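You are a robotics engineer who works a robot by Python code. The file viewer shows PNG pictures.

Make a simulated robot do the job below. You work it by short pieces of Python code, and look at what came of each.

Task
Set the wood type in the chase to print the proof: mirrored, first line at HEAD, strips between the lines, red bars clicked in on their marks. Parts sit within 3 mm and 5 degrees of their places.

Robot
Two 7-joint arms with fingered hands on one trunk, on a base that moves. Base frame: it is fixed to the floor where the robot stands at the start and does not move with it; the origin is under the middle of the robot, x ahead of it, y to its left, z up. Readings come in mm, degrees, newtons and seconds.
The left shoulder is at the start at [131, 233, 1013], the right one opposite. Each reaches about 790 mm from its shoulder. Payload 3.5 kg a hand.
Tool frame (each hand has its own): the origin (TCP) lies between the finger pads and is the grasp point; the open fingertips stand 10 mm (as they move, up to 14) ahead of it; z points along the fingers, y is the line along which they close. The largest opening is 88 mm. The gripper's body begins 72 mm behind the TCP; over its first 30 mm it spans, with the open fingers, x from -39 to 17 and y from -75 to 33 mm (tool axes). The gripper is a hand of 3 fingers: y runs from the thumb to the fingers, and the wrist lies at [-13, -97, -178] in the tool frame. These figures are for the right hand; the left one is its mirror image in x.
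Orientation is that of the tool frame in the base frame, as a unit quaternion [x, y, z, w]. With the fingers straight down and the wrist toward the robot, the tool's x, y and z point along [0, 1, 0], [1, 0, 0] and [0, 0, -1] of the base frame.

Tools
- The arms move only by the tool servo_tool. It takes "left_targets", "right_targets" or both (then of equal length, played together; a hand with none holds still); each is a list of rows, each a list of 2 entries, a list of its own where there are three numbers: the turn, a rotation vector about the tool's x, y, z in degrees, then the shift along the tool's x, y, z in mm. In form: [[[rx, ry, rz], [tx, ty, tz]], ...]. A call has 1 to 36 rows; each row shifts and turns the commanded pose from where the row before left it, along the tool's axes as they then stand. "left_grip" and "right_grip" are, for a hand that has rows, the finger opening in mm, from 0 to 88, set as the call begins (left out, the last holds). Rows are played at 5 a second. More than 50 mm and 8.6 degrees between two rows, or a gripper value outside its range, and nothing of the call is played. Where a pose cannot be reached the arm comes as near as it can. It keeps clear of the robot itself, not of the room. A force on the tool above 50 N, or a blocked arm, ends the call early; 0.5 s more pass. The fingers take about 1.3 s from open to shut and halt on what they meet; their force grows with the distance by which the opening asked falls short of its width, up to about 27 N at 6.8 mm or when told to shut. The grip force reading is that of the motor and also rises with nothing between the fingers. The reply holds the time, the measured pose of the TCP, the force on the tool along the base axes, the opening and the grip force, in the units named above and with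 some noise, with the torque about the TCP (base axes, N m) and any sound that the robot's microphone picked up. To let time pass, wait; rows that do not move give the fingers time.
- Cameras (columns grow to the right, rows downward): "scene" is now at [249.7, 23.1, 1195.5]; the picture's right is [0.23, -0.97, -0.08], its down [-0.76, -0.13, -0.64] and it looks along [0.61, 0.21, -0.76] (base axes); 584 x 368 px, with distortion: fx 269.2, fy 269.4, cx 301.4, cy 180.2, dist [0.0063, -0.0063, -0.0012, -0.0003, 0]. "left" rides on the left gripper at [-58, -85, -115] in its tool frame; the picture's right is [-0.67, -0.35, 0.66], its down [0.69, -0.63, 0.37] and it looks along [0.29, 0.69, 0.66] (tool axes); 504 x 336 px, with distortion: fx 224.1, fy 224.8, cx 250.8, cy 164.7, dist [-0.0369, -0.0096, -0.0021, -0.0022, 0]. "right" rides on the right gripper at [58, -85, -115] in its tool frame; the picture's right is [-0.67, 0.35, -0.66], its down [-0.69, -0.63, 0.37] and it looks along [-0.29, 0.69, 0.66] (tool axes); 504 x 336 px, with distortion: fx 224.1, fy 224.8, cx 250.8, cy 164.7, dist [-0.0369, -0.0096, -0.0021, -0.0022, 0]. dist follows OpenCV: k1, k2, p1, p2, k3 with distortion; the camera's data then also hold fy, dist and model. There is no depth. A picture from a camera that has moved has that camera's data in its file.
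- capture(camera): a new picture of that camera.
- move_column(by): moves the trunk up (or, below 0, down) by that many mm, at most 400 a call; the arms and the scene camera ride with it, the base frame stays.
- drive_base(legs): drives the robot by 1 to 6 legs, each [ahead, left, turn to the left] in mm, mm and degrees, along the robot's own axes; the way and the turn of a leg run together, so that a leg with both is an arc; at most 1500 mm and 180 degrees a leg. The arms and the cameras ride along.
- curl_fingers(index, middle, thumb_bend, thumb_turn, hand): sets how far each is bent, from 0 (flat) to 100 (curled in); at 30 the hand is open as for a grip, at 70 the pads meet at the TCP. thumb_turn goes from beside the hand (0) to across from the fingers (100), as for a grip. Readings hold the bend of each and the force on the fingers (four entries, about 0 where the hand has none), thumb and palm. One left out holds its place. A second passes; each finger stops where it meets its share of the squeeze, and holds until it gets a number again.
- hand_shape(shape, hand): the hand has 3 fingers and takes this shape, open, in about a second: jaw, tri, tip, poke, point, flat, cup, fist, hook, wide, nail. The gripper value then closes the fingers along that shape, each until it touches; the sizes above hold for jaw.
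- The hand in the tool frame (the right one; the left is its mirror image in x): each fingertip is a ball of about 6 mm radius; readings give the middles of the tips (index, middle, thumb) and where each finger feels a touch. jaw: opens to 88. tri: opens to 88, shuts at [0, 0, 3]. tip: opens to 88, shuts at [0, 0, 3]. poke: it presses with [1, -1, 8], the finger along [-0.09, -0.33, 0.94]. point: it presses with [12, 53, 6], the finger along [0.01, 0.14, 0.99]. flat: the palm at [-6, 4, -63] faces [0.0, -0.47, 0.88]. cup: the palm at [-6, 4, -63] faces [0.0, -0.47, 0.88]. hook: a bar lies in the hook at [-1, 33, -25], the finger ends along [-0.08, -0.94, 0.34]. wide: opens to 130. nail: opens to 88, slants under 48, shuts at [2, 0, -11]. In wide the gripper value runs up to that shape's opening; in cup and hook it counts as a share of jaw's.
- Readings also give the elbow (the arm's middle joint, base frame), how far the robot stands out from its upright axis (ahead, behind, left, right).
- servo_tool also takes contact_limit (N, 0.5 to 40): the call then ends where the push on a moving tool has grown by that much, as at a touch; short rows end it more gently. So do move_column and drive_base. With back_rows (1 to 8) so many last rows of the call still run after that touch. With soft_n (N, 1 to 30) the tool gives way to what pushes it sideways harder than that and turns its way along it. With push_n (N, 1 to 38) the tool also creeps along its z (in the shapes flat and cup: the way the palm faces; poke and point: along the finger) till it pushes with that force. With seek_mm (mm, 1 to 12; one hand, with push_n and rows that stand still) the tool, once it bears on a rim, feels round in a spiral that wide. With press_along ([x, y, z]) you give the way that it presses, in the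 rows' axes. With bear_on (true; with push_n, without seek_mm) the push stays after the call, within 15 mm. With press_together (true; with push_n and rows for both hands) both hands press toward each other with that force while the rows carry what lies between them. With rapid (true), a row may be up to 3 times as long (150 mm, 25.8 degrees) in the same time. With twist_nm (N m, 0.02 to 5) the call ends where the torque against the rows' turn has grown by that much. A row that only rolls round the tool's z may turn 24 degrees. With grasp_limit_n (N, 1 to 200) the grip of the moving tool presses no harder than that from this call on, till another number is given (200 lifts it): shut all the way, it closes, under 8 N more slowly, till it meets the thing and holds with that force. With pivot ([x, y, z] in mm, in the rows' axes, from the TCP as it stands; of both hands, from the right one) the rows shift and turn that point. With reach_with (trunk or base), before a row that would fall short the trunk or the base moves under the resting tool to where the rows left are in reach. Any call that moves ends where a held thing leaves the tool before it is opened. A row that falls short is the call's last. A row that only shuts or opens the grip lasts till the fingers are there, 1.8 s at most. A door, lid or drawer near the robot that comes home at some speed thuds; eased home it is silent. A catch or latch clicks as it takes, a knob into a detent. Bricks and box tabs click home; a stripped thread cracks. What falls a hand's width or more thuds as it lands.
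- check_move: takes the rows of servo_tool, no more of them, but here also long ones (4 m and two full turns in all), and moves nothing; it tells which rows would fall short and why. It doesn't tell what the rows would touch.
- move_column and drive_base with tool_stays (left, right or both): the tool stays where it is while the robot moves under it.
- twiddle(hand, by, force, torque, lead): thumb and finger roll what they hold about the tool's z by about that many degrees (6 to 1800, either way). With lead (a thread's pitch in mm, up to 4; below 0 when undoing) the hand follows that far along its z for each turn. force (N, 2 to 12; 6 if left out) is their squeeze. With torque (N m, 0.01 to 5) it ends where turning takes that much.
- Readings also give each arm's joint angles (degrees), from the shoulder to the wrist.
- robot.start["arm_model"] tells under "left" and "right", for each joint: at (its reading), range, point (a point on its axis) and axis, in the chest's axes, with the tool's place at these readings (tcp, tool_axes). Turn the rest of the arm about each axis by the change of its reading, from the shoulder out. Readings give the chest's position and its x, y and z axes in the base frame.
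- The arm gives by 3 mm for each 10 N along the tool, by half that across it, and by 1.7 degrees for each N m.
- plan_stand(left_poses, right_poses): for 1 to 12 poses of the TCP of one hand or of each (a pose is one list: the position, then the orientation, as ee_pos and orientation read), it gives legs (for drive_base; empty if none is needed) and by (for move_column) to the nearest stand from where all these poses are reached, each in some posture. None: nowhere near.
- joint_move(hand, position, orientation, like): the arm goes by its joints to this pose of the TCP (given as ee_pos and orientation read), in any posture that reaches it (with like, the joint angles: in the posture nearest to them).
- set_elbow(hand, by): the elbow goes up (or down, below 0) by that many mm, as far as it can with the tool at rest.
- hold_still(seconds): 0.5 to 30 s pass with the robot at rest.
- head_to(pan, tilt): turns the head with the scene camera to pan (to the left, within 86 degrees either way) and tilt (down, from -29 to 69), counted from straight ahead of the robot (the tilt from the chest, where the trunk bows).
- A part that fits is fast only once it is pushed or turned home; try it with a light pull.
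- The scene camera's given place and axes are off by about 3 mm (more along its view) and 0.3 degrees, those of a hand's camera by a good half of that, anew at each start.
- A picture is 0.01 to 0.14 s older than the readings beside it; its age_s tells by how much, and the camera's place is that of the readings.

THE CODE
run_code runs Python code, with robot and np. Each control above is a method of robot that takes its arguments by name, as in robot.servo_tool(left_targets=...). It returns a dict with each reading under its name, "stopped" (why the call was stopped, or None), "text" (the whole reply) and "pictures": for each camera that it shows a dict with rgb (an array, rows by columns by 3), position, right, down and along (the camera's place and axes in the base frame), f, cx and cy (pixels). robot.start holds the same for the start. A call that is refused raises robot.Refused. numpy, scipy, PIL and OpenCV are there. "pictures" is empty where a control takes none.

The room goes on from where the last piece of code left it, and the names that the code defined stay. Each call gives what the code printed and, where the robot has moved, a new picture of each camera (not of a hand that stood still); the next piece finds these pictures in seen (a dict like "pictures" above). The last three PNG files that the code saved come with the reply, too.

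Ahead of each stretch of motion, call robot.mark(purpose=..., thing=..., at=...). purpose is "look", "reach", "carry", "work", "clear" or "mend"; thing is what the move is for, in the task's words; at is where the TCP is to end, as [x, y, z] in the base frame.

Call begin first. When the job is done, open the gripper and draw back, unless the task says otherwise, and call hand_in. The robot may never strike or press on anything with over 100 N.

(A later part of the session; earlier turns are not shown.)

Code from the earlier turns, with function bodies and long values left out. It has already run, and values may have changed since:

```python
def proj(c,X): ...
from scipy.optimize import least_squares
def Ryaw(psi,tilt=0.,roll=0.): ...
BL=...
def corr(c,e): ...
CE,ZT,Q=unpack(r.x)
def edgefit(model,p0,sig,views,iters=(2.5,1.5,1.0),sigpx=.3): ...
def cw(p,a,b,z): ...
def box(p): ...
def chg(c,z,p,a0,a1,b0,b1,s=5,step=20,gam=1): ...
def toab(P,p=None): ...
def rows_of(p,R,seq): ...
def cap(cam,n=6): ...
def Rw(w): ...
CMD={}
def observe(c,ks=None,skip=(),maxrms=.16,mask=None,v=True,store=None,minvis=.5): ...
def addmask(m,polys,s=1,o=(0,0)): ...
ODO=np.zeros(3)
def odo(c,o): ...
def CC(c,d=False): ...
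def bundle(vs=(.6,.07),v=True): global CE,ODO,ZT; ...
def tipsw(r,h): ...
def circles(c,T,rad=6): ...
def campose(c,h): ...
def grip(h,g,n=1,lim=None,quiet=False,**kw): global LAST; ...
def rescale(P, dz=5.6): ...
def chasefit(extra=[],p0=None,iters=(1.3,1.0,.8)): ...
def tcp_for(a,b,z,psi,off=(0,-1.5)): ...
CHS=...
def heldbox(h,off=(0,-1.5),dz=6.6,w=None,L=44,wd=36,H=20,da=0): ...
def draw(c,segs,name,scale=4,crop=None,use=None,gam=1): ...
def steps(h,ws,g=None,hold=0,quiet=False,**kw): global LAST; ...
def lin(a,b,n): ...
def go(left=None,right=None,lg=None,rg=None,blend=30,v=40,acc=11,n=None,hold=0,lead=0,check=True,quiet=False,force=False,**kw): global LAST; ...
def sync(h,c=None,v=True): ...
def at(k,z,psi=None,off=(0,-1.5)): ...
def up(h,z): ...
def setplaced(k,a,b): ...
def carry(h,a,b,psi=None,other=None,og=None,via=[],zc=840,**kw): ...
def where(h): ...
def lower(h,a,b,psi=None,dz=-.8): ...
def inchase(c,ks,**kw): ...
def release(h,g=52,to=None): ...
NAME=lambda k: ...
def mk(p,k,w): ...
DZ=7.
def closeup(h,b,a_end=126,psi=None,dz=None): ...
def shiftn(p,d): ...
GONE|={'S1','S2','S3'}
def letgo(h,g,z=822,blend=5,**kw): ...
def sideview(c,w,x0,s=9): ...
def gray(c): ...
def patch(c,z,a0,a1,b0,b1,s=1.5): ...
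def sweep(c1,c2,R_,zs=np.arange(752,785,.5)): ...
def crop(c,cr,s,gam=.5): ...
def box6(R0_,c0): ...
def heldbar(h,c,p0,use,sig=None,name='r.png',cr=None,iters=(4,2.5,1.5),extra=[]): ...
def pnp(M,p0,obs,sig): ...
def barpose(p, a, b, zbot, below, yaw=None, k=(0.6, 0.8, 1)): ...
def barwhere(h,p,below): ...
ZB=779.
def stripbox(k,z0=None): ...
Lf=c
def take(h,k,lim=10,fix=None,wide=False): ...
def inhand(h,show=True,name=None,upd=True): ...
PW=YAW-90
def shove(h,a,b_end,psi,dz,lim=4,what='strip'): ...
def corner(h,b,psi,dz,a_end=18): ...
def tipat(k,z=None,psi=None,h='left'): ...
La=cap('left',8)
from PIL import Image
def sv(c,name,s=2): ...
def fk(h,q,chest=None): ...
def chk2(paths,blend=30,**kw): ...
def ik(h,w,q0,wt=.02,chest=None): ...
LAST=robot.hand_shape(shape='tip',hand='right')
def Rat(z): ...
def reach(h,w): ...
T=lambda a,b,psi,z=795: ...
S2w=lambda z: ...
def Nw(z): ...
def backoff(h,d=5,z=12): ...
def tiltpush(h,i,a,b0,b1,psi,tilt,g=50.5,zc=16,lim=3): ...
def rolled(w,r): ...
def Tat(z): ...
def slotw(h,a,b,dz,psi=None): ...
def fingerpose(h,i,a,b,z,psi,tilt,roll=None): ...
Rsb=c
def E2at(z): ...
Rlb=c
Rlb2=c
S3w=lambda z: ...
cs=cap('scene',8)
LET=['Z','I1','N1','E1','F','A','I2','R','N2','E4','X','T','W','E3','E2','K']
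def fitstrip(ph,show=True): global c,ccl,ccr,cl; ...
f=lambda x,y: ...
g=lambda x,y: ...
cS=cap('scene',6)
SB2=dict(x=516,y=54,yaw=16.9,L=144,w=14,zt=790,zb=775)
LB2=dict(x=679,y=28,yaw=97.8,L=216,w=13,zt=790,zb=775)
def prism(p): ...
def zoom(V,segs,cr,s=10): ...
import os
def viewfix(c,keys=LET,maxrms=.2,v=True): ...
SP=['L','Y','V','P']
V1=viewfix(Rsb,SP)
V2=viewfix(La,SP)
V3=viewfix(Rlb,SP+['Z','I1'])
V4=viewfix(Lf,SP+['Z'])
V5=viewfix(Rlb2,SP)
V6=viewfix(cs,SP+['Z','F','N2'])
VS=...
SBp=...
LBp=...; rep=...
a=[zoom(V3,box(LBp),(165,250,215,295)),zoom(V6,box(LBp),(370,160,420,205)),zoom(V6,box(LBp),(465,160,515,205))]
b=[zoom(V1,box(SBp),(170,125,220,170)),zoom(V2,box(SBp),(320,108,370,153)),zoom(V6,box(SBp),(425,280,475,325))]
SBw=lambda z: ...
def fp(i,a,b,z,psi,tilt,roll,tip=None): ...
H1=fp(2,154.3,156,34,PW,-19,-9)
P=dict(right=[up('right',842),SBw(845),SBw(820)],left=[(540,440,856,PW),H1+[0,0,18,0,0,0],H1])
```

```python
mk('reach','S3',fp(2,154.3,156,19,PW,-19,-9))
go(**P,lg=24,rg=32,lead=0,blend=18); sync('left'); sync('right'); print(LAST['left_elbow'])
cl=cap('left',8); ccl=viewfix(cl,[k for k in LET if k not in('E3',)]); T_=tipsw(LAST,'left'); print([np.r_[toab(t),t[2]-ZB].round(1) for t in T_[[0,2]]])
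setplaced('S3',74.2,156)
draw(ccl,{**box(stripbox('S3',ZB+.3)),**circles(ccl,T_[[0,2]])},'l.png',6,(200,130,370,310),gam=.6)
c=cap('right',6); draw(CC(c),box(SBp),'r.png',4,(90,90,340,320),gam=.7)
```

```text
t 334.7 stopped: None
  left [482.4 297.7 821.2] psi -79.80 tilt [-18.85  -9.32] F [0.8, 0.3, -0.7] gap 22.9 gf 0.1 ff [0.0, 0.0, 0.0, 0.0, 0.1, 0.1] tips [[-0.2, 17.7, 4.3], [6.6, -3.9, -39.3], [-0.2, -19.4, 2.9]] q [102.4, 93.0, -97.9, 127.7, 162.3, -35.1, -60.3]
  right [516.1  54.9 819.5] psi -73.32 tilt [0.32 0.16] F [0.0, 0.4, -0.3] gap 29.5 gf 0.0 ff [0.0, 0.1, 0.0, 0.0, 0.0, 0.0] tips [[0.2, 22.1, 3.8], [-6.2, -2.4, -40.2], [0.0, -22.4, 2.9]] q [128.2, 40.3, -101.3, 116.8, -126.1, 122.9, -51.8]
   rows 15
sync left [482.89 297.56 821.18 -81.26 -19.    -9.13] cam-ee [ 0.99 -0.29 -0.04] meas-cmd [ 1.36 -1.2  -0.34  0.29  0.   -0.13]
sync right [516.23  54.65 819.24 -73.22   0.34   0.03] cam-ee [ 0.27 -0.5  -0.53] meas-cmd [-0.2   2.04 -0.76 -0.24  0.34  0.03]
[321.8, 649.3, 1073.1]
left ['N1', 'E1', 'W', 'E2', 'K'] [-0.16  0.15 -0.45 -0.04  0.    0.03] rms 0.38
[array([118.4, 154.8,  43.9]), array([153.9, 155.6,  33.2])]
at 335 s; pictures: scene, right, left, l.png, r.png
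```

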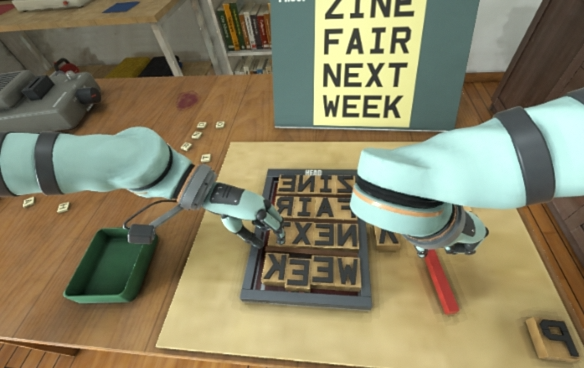

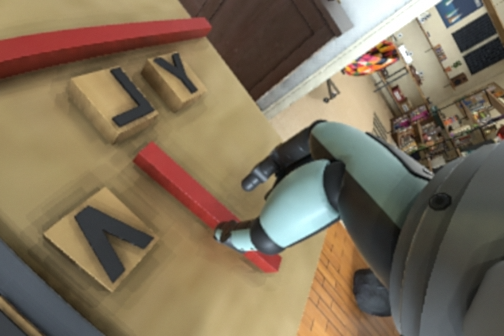

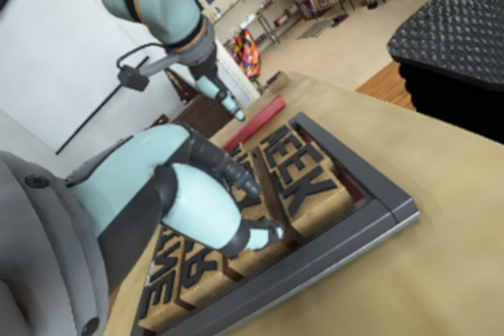

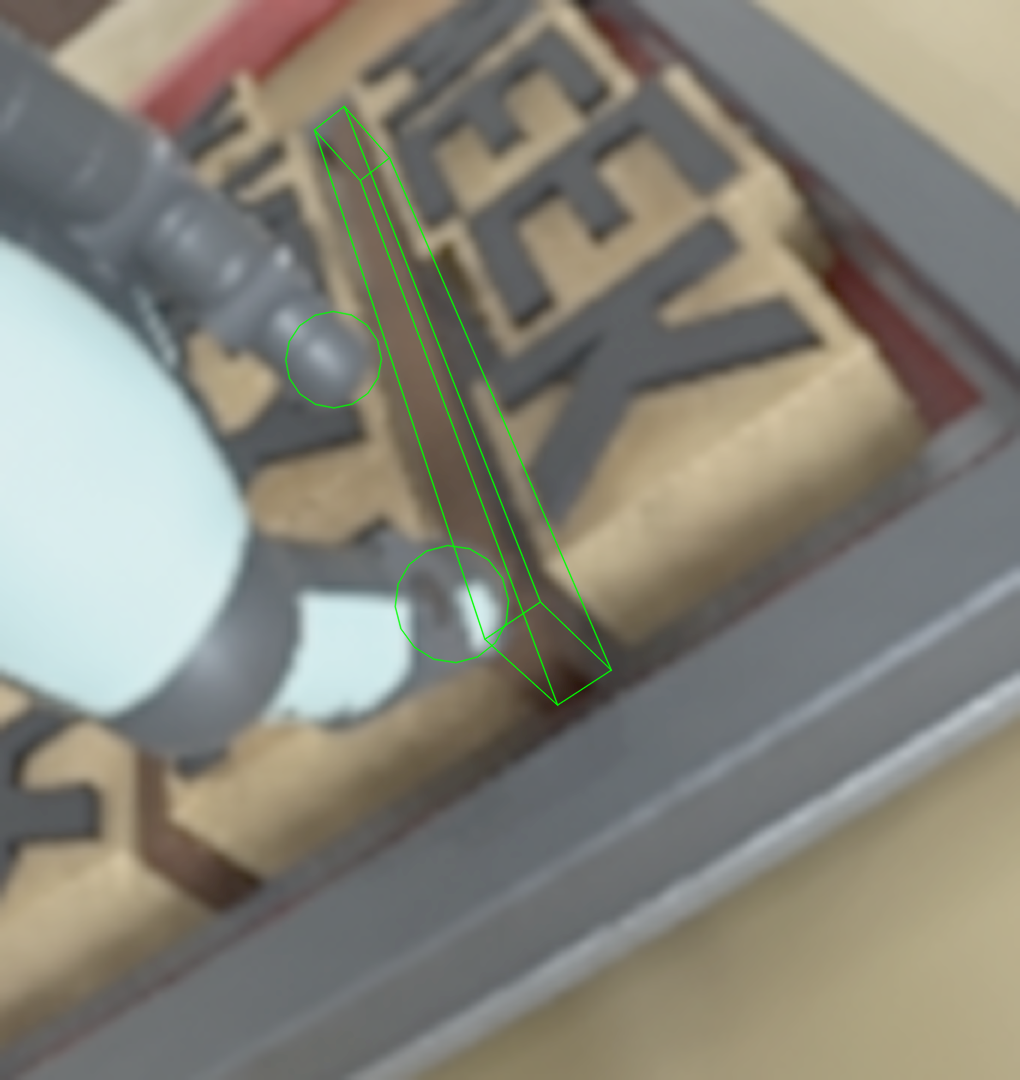

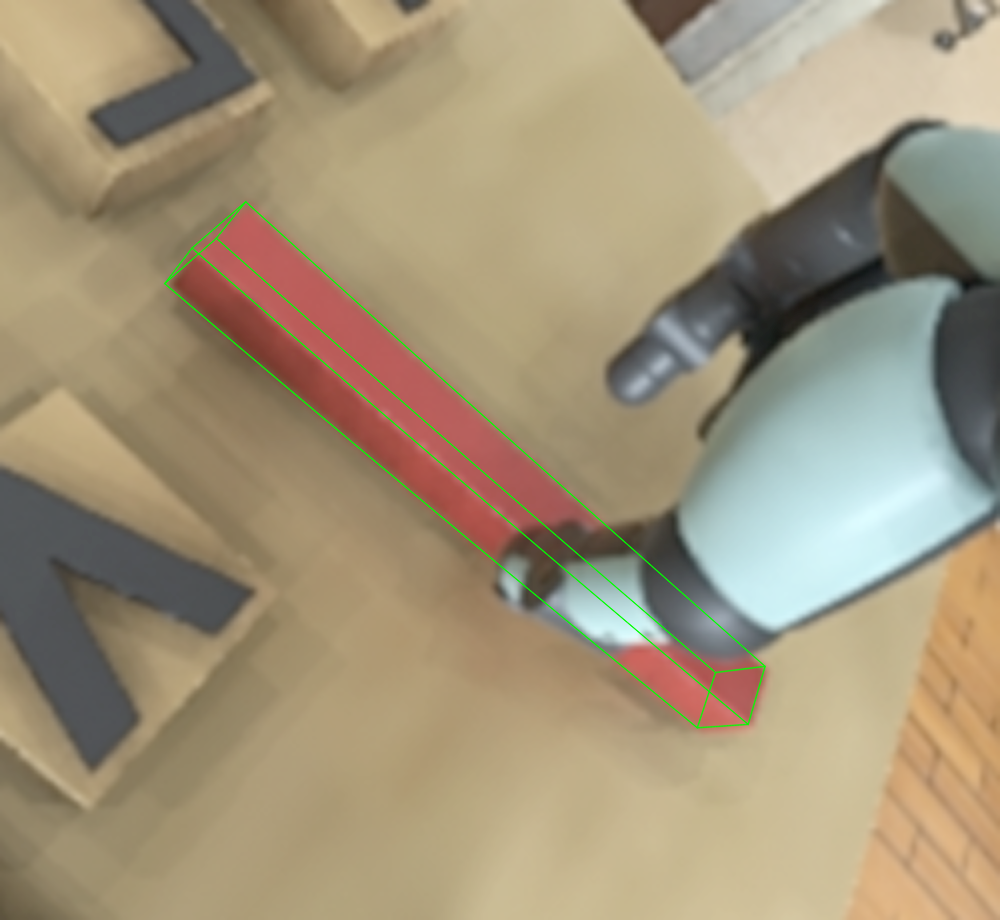

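```python
tipL=lambda i:tuple(LAST['left_fingertips'][i])
A0=fp(2,154.6,155.8,19.4,PW,-20,-9,tipL(2)); A1=fp(2,146.5,155.8,19.0,PW,-20,-9,tipL(2)); A2=fp(2,152,155.8,20,PW,-20,-9,tipL(2))
mk('work','S3',A1); S=CMD['left'].copy()
ws=[S+(A0-S)*f for f in(.25,.6,.87,1)]+lin(A0,A1,7)+lin(A1,A2,2)
print(robot.check_move(left_targets=rows_of(S[:3],Rw(S),[(w[:3],Rw(w)) for w in ws]))['text'].split('\n')[0])
steps('left',ws,contact_limit=2.5,back_rows=2); sync('left'); T_=tipsw(LAST,'left'); print([np.r_[toab(t),t[2]-ZB].round(1) for t in T_[[0,2]]]); print([l for l in LAST['text'].split('\n')[:3]])
cl=cap('left',8); ccl=viewfix(cl,[k for k in LET if k not in('E3',)]); setplaced('S3',72,156)
draw(ccl,{**box(stripbox('S3',ZB+.3))},'l.png',6,(200,110,370,290),gam=.6)
cs=cap('scene',8); Image.fromarray(chg(CC(cs),ZB+18.5,CHS,-20,180,90,240,6,gam=.7)).save('s.png')
```

```text
every row is in reach
t 338.4 stopped: None
  left [482.6 297.9 810.3] psi -79.77 tilt [-20.1   -9.44] F [-0.2, -0.6, -0.1] gap 22.2 gf 0.1 ff [0.0, 0.0, 0.0, 0.1, 0.1, 0.1] tips [[-0.2, 17.7, 4.3], [6.6, -3.9, -39.3], [-0.4, -17.1, 1.4]] q [101.8, 97.1, -92.1, 130.9, 161.4, -36.3, -56.9]
  >> a touch in row 11; it went on from row 12
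sync left [482.2  297.67 810.24 -81.41 -20.23  -9.05] cam-ee [-0.8  -0.47 -0.12] meas-cmd [-0.24  1.73  1.97  0.14 -0.23 -0.05]
[array([118.6, 154.5,  33.4]), array([152.2, 155.3,  24.2])]
['time: 338.4', 'left_ee_pos: [482.6, 297.9, 810.3]', 'left_orientation: [0.979, 0.073, -0.066, 0.181]']
left ['N1', 'E1', 'W', 'E2', 'K'] [-0.79  1.11  0.33 -0.07 -0.    0.02] rms 0.6
at 338 s; pictures: scene, left, l.png, s.png
```

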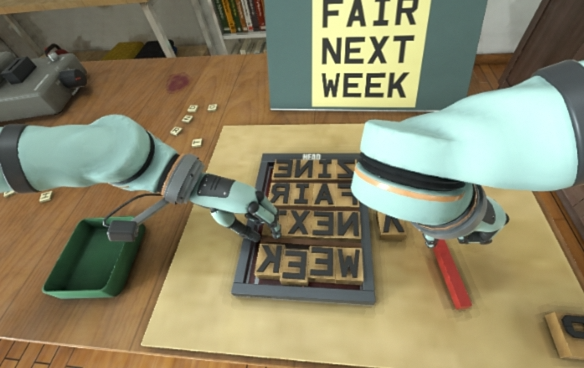

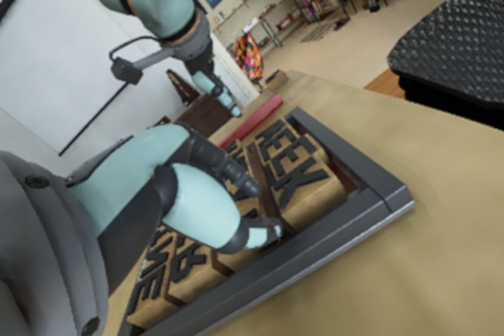

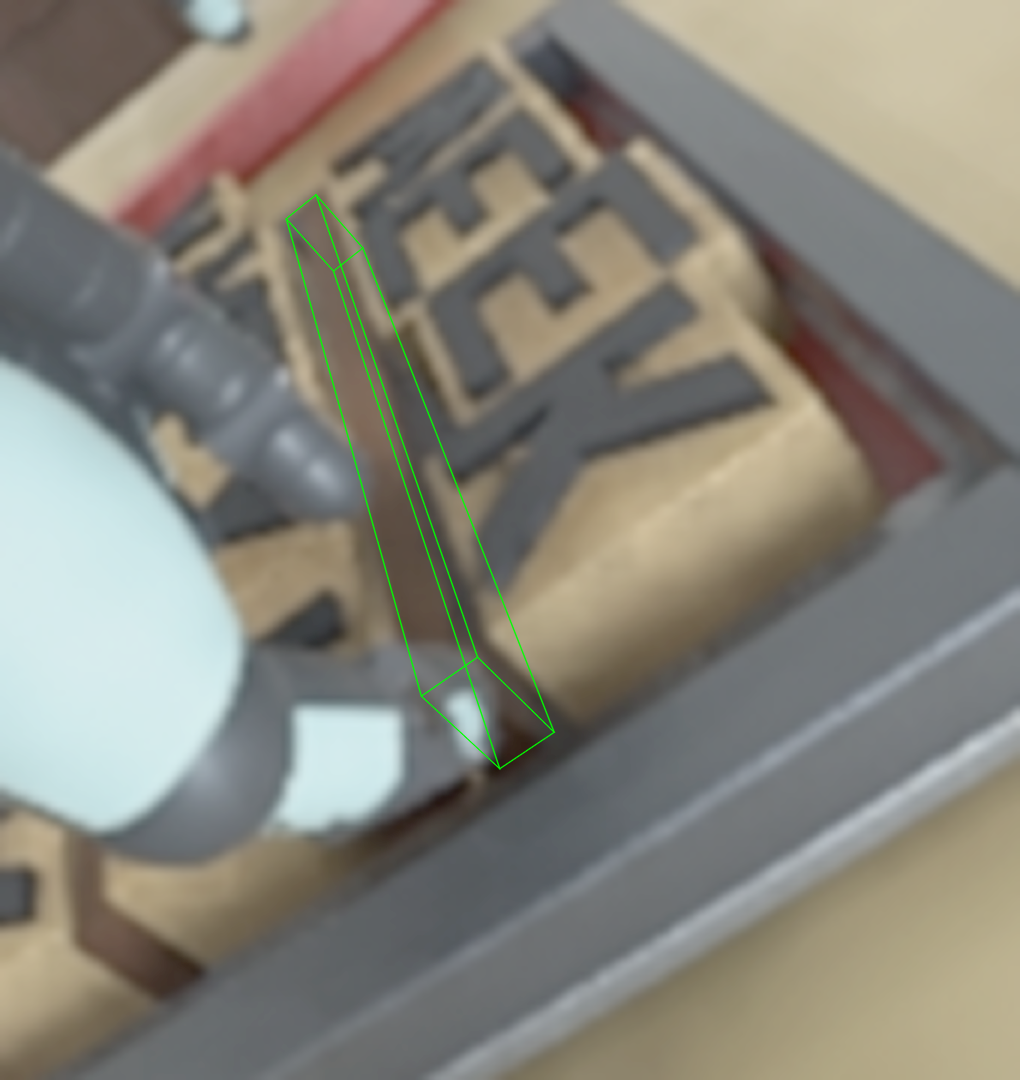

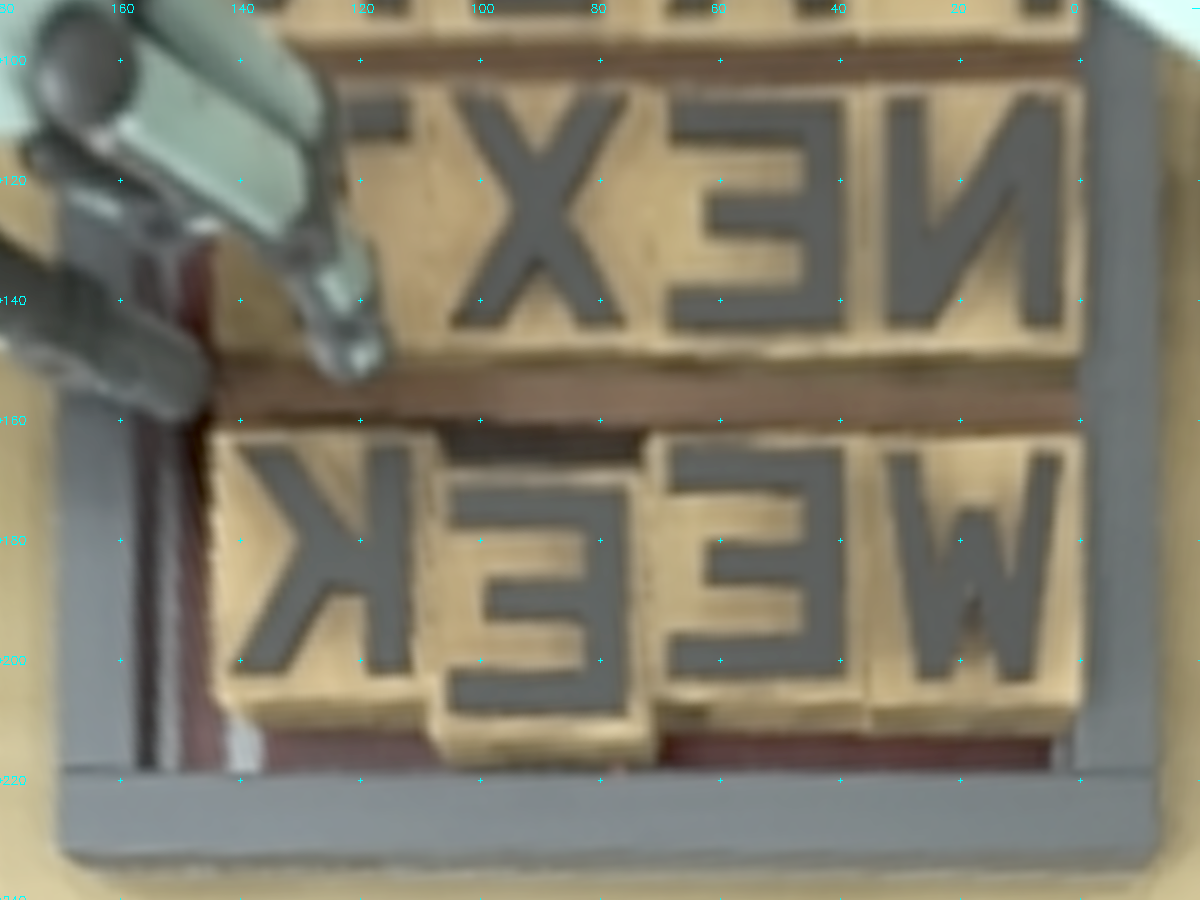

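```python
def two(a,b,z,roll=-12): return fp(2,a,b,z,PW,0,roll)
mk('reach','K',two(126,220.5,21.5))
w=CMD['left']
P=dict(left=[w+[0,1,12,0,0,0],two(128,221,38),two(126,221,22)]); print(chk2(P,blend=8,v=25,acc=7))
go(**P,blend=8,v=25,acc=7); m=sync('left'); T_=m[:3]+np.array(LAST['left_fingertips'])@Rw(m).T; print([np.r_[toab(t),t[2]-ZB].round(1) for t in T_[[0,2]]],LAST['left_elbow'],LAST['chest position'])
```

```text
(7, ['every row is in reach'])
t 340.9 stopped: None
  left [422.8 259.  803. ] psi -81.61 tilt [  0.3  -11.95] F [-0.1, 0.7, 1.0] gap 22.9 gf 0.1 ff [1.1, 0.0, 0.0, 0.1, 0.1, 0.0] tips [[-0.2, 17.7, 4.3], [6.6, -3.9, -39.3], [0.0, -18.4, 2.3]] q [120.2, 84.7, -102.3, 141.1, 123.3, -39.5, -1.8]
  >> left_touch: [[3.6, 18.8, 9.5], -, -]
   rows 7
sync left [422.55 259.03 803.11 -81.62   0.29 -11.94] cam-ee [-0.51  0.07  0.21] meas-cmd [ 1.19 -0.27 -0.54 -0.07  0.29  0.06]
[array([ 89.4, 220.4,  19.9]), array([125.5, 219.7,  21.9])] [372.5, 617.0, 1074.6] [143.3, 150.8, 982.8]
at 341 s; pictures: scene, left
```

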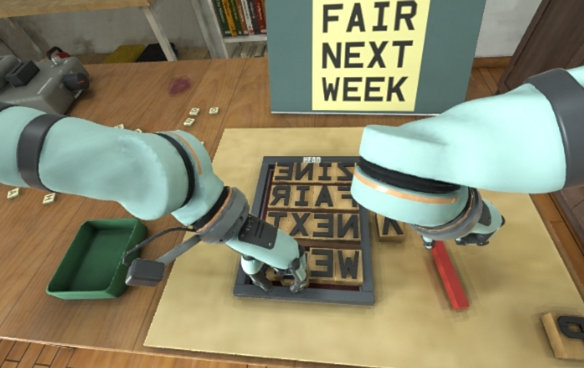

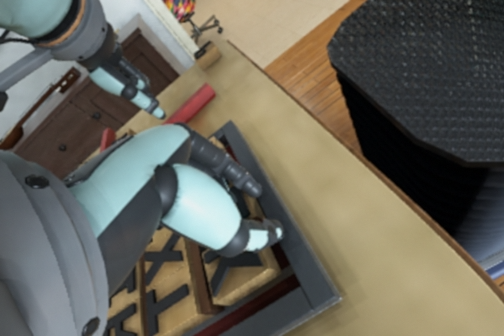

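```python
def pushtwo(a,b0,z=22.3,lim=4.5):
    A0=two(a,b0-1,z); A1=two(a,208.5,z-.8); A2=two(a,201,z-1.2); A3=two(a,208,z-.5)
    S=CMD['left'].copy(); ws=[A0]+lin(A0,A1,max(1,int(np.ceil((b0-209.5)/3.5))))+lin(A1,A2,7)+lin(A2,A3,2)
    t=robot.check_move(left_targets=rows_of(S[:3],Rw(S),[(w[:3],Rw(w)) for w in ws]))['text']; assert 'fall short' not in t,t
    steps('left',ws,contact_limit=lim,back_rows=2); m=sync('left'); T_=m[:3]+np.array(LAST['left_fingertips'])@Rw(m).T; print([np.r_[toab(t),t[2]-ZB].round(1) for t in T_[[0,2]]])
mk('work','K',two(126,206,21.5))
pushtwo(126,220.5)
setplaced('K',126,178.8); setplaced('E2',90,178.8)
cl=cap('left',8); sv(cl,'l.png',3); inchase(cl,['K','E2','E3','W'],maxrms=.25)
```

```text
t 344.6 stopped: None
  left [432.1 263.  803.4] psi -81.50 tilt [  0.3  -11.83] F [-0.8, 0.2, -0.3] gap 23.0 gf 0.1 ff [0.0, 0.1, 0.1, 0.1, 0.0, 0.0] tips [[0.0, 18.0, 2.3], [6.6, -3.9, -39.3], [1.7, -19.1, 2.9]] q [119.2, 84.7, -101.3, 139.3, 125.4, -40.7, -4.0]
  >> a touch in row 12; it went on from row 13
sync left [431.6  262.09 802.93 -81.58   0.15 -12.04] cam-ee [-0.99 -1.82 -0.94] meas-cmd [-2.61  0.87 -0.51 -0.03  0.15 -0.04]
[array([ 90.8, 210.4,  21.6]), array([127.9, 208.8,  20.8])]
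{} not fitted: ['K', 'E2', 'E3', 'W']
at 345 s; pictures: scene, left, l.png
```

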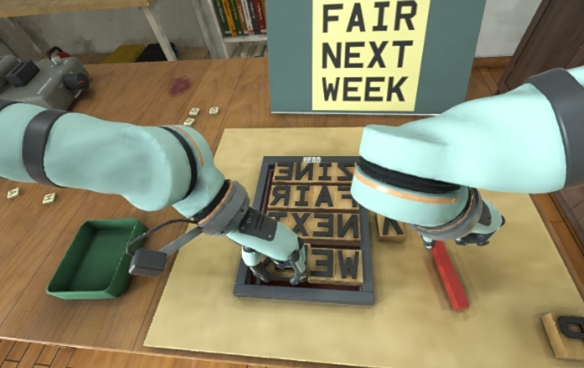

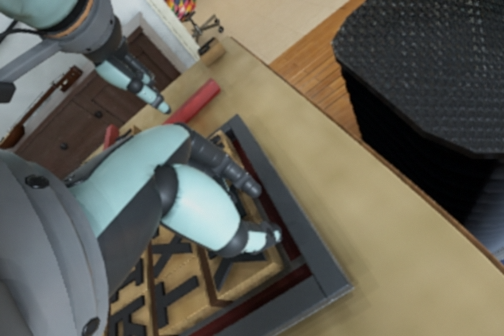

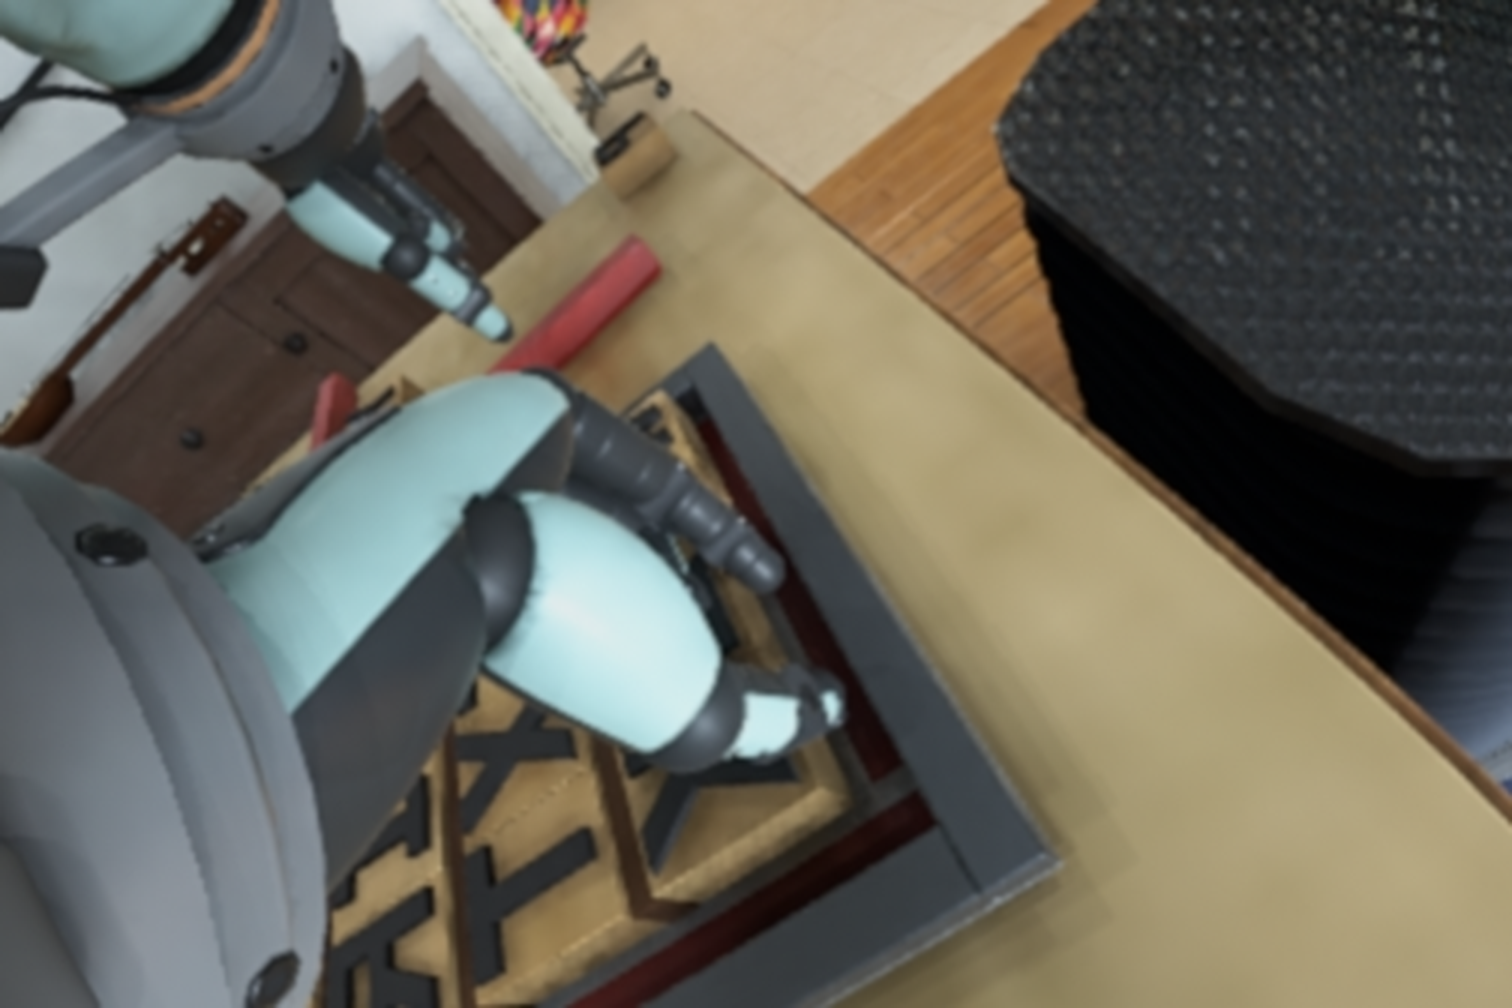

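```python
mk('reach','W',two(54,216.5,22.5))
P=dict(left=[two(124,217.5,24),two(54,217,23)]); print(chk2(P,blend=5,v=25,acc=7))
go(**P,blend=5,v=25,acc=7); m=sync('left'); T_=m[:3]+np.array(LAST['left_fingertips'])@Rw(m).T; print([np.r_[toab(t),t[2]-ZB].round(1) for t in T_[[0,2]]])
mk('work','W',two(54,206,21.5))
pushtwo(54,216)
setplaced('W',18,178.8); setplaced('E3',54,178.8); setplaced('S3',72,152.7)
cl=cap('left',8); sv(cl,'l.png',3); inchase(cl,['K','E2','E3','W','T'],maxrms=.25)
```

```text
(6, ['every row is in reach'])
t 346.2 stopped: None
  left [435.3 187.4 804.4] psi -81.68 tilt [ -0.16 -12.1 ] F [-0.1, -0.3, -0.3] gap 23.5 gf 0.1 ff [0.0, 0.0, 0.0, 0.1, 0.0, 0.0] tips [[0.0, 18.0, 2.3], [6.6, -3.9, -39.3], [0.5, -19.3, 2.5]] q [125.7, 67.9, -103.9, 135.2, 114.4, -32.0, 12.0]
   rows 6
sync left [434.94 187.23 804.63 -81.55  -0.17 -12.  ] cam-ee [-0.72 -0.35  0.46] meas-cmd [-0.95 -1.45 -0.01  0.   -0.17 -0.  ]
[array([ 16.2, 218.1,  23.4]), array([ 53.5, 217.6,  23. ])]
t 349.5 stopped: None
  left [441.7 190.  804.5] psi -81.67 tilt [ -0.28 -11.99] F [0.3, -0.6, 0.2] gap 22.1 gf 0.1 ff [0.1, 0.1, 0.1, 0.0, 0.0, 0.1] tips [[0.0, 18.0, 2.3], [6.6, -3.9, -39.3], [1.9, -18.8, 2.8]] q [124.5, 68.6, -102.9, 134.2, 116.3, -33.1, 9.8]
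  >> a touch in row 9; it went on from row 11
sync left [440.94 190.45 804.51 -81.62  -0.17 -12.05] cam-ee [-1.52  0.9   0.02] meas-cmd [-3.85  0.45  1.07 -0.07 -0.17 -0.05]
[array([ 18.5, 211.7,  23.3]), array([ 55.3, 209.9,  22.3])]
{'E2': ([90.6, 180.2], -0.1)} not fitted: ['K', 'E3', 'W', 'T']
at 349 s; pictures: scene, left, l.png
```

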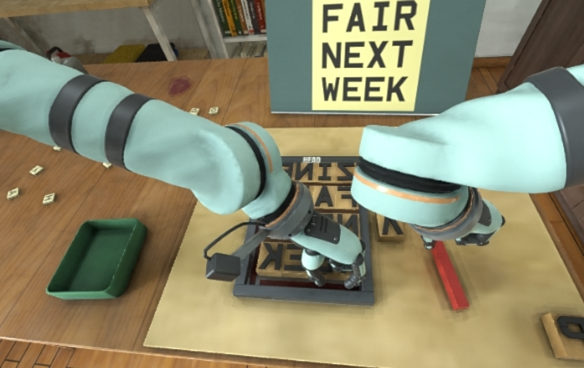

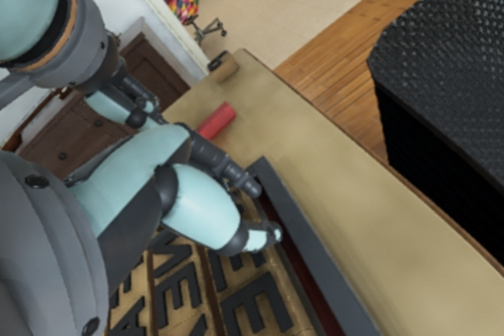

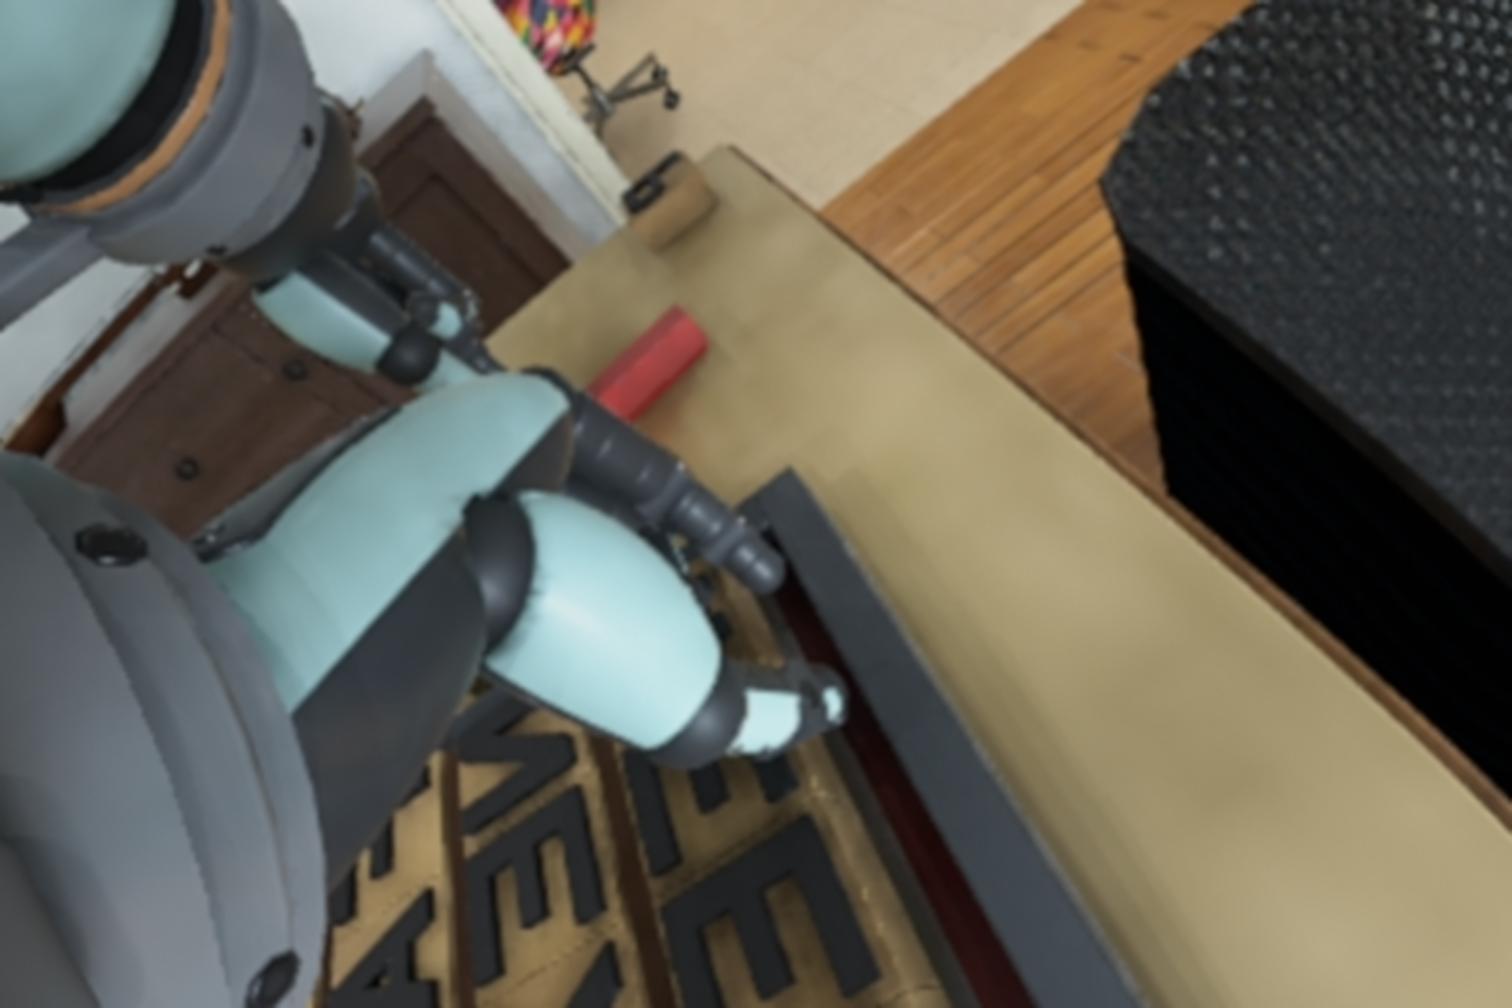

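```python
park=(525,455,852,PW); mk('clear','W',park); w=CMD['left']
P=dict(left=[w+[-2,0,36,0,0,0],park]); print(chk2(P,blend=20))
go(**P,blend=20); sync('left'); sync('right'); print(LAST['chest position'],LAST['left_elbow'])
cs=cap('scene',8); inchase(cs,LET); Image.fromarray(chg(CC(cs),ZB+20,CHS,-20,180,-20,240,4,gam=.8)).save('s.png')
cl=cap('left',8); inchase(cl,LET); draw(CC(cl),{},'l.png',5,(200,0,440,180),gam=.7)
```

```text
(11, ['every row is in reach'])
t 352.2 stopped: None
  left [526.6 454.2 852.6] psi -81.51 tilt [0.21 0.25] F [-0.1, -0.4, -0.7] gap 22.7 gf 0.0 ff [0.1, 0.0, 0.1, 0.0, 0.1, 0.0] tips [[0.0, 18.0, 2.3], [6.6, -3.9, -39.3], [0.1, -19.1, 3.5]] q [109.6, 106.8, -92.7, 115.2, 154.8, -69.1, -44.7]
   rows 11
sync left [526.16 454.94 852.99 -81.48   0.31   0.22] cam-ee [-0.88  1.48  0.77] meas-cmd [ 1.16 -0.06  0.99  0.07  0.31  0.22]
sync right [516.6   54.47 819.77 -73.28   0.37   0.11] cam-ee [ 0.   -0.45 -0.46] meas-cmd [ 0.37 -0.18  0.53 -0.06  0.03  0.08]
[139.8, 152.4, 994.3] [259.1, 668.7, 1080.8]
{'I1': ([54.3, 23.0], -0.5), 'N1': ([90.5, 22.5], -1.0), 'E1': ([126.5, 22.6], 0.2), 'A': ([53.9, 74.8], 0.3), 'I2': ([89.9, 74.3], 0.1), 'R': ([125.8, 74.6], -1.5), 'N2': ([17.8, 126.5], -0.4), 'E4': ([54.0, 126.6], 0.2), 'X': ([89.5, 126.8], -0.1), 'T': ([125.6, 126.7], 0.2), 'W': ([17.7, 178.6], 0.4), 'E3': ([53.9, 178.6], 0.3), 'E2': ([90.0, 178.6], -0.1), 'K': ([125.7, 178.6], 0.2)} not fitted: ['Z', 'F']
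{'Z': ([18.4, 22.8], -1.2), 'F': ([17.3, 74.7], -1.0), 'A': ([54.0, 74.8], 0.6), 'I2': ([89.7, 74.9], -1.1), 'R': ([126.0, 75.3], -2.1), 'E4': ([53.9, 126.7], 0.5), 'X': ([90.4, 127.0], 0.1), 'T': ([126.1, 127.1], -0.3), 'W': ([17.9, 178.6], 3.9), 'E3': ([54.8, 178.8], 0.1), 'E2': ([91.0, 178.8], 0.1), 'K': ([126.5, 178.9], 0.1)} not fitted: ['I1', 'N1', 'E1', 'N2']
at 352 s; pictures: scene, left, s.png, l.png
```

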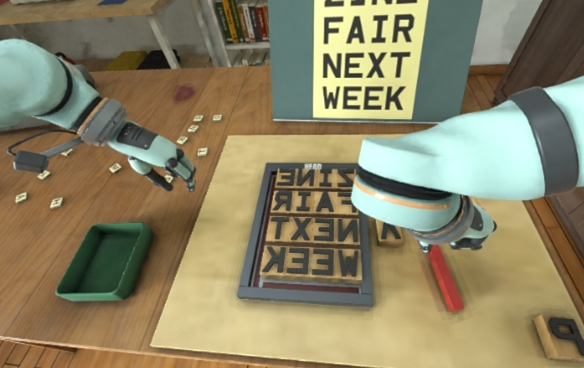

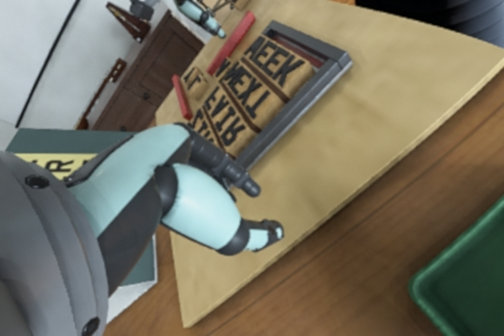

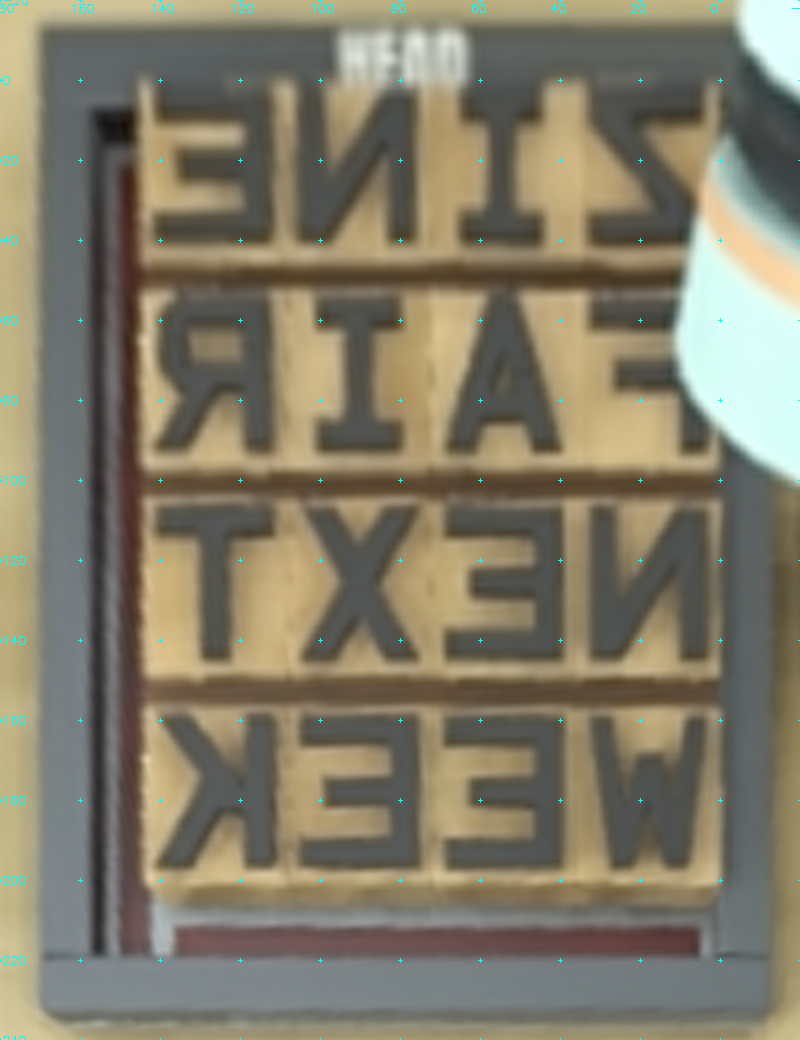

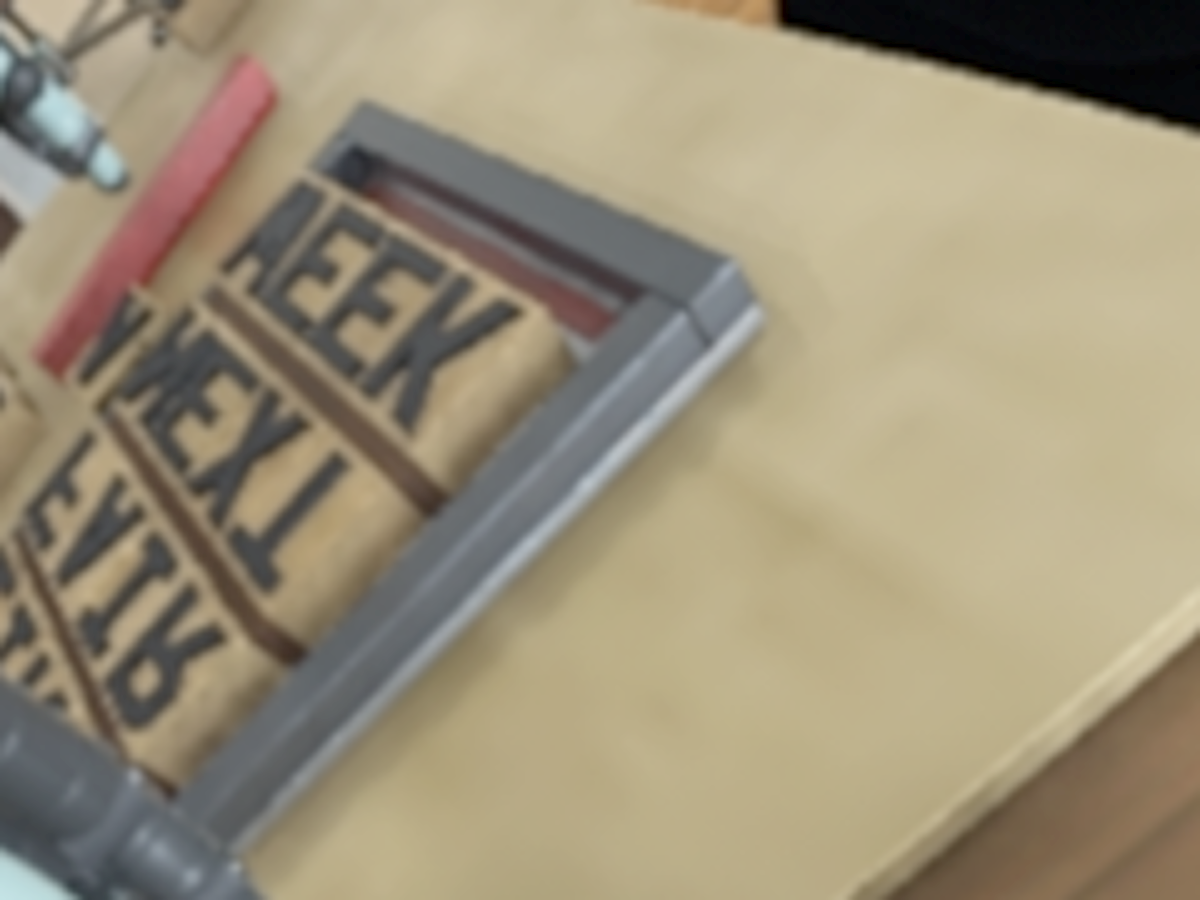

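```python
for i,ks in enumerate((LET[:4],LET[4:8],LET[8:12],LET[12:])):
    for j,k in enumerate(ks): setplaced(k,18+36*j,22.6+52*i)
c=cap('right',8); ccr=viewfix(c,SP); ccs=viewfix(cs,LET+['P']); ccl=viewfix(cl,LET)
SBp,rep=edgefit(box,SBp,dict(x=2,y=2,yaw=1,L=1,w=1,zt=2,zb=2),[(ccr,[('pT',.5,.97),('mT',.45,.97),('pB',.5,.97),('pB',.02,.15),'eT','sT','v11','v-11']),(ccs,[('mT',.03,.5),('pB',.03,.5),'sT']),(ccl,[('mT',.03,.4),('pB',.03,.4),'v-11','sT']),(V1,['mT','pB','eT','sT'])],iters=(2,1.5,1.2),sigpx=.4)
print({k:round(float(v),2) for k,v in SBp.items()},rep)
Rlb3=c
LBp,rep=edgefit(box,dict(LBp,zt=SBp['zt'],zb=SBp['zb'],x=679.5,y=29.5,L=216),dict(x=3,y=3,yaw=1,L=3,w=.5,zt=1,zb=1),[(V3,[('pT',.5,.97),('mT',.5,.97),('pB',.5,.97),'eT','eB','v1-1','v11']),(V4,[('pT',.62,.97),('mT',.62,.97),('pB',.62,.97),'eT','eB','v1-1']),(V5,[('pT',.03,.55),('mT',.03,.55),('pB',.03,.3),'sT','v-11']),(ccr,[('mT',.03,.8),('pT',.03,.8),('pB',.03,.2),'sT','v-11'])],iters=(3,1.5,1.2),sigpx=.4)
print({k:round(float(v),2) for k,v in LBp.items()},rep)
draw(ccr,{**box(SBp),**{'l'+k:v for k,v in box(LBp).items()}},'r.png',4,(0,0,330,300),gam=.7)
```

```text
right ['L', 'Y', 'V'] [-0.1  -0.15 -0.19  0.01 -0.01 -0.01] rms 0.34
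scene ['Z', 'I1', 'N1', 'E1', 'A', 'I2', 'R', 'N2', 'E4', 'X', 'T', 'W', 'E3', 'E2', 'K'] [-0.35 -0.1  -0.27  0.    0.04  0.06] rms 0.59
left ['Z', 'F', 'A', 'I2', 'R', 'N2', 'E4', 'X', 'T', 'W', 'E3', 'E2', 'K'] [-0.72  0.4  -0.12  0.03  0.08 -0.02] rms 0.65
{'x': 515.78, 'y': 53.47, 'yaw': 16.85, 'L': 145.14, 'w': 14.06, 'zt': 791.34, 'zb': 776.44} ['0:pT n16 +0.19/0.21', '0:mT n16 -0.01/0.16', '0:pB n16 -0.48/0.11', '0:pB n3 -0.20/0.05', '0:eT n2 +0.18/0.10', '0:sT n2 +0.09/0.10', '0:v11 n2 -0.43/0.05', '0:v-11 n2 +0.59/0.35', '1:mT n10 -0.02/0.11', '1:pB n10 -0.05/0.07', '1:sT n2 +0.59/0.35', '2:mT n4 -0.33/0.11', '2:pB n4 -0.40/0.08', '2:v-11 n2 +0.64/0.05', '2:sT n1 +0.10/0.00', '3:mT n16 +0.00/0.17', '3:pB n16 +0.53/0.10', '3:eT n3 -0.57/0.05', '3:sT n2 +0.03/0.00']
{'x': 678.39, 'y': 29.62, 'yaw': 97.96, 'L': 216.02, 'w': 13.72, 'zt': 792.58, 'zb': 777.62} ['0:pT n13 +0.60/0.40', '0:mT n16 +0.36/0.17', '0:pB n14 +0.40/0.40', '0:eT n3 +0.28/0.26', '0:eB n3 +0.37/0.16', '0:v1-1 n2 -0.55/0.05', '0:v11 n2 -0.34/0.35', '1:pT n14 -0.15/0.31', '1:mT n15 -0.19/0.33', '1:pB n15 -0.19/0.25', '1:eT n4 -0.18/0.08', '1:eB n4 -0.08/0.12', '1:v1-1 n2 +0.11/0.30', '2:pT n15 -0.30/0.29', '2:mT n16 -0.14/0.15', '2:pB n12 +0.05/0.34', '2:sT n2 -0.04/0.05', '2:v-11 n2 +0.15/0.45', '3:mT n16 +0.20/0.20', '3:pT n16 -0.01/0.29', '3:pB n4 +0.10/0.10', '3:sT n2 +0.21/0.10', '3:v-11 n2 +0.30/0.50']
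at 352 s; pictures: r.png
```

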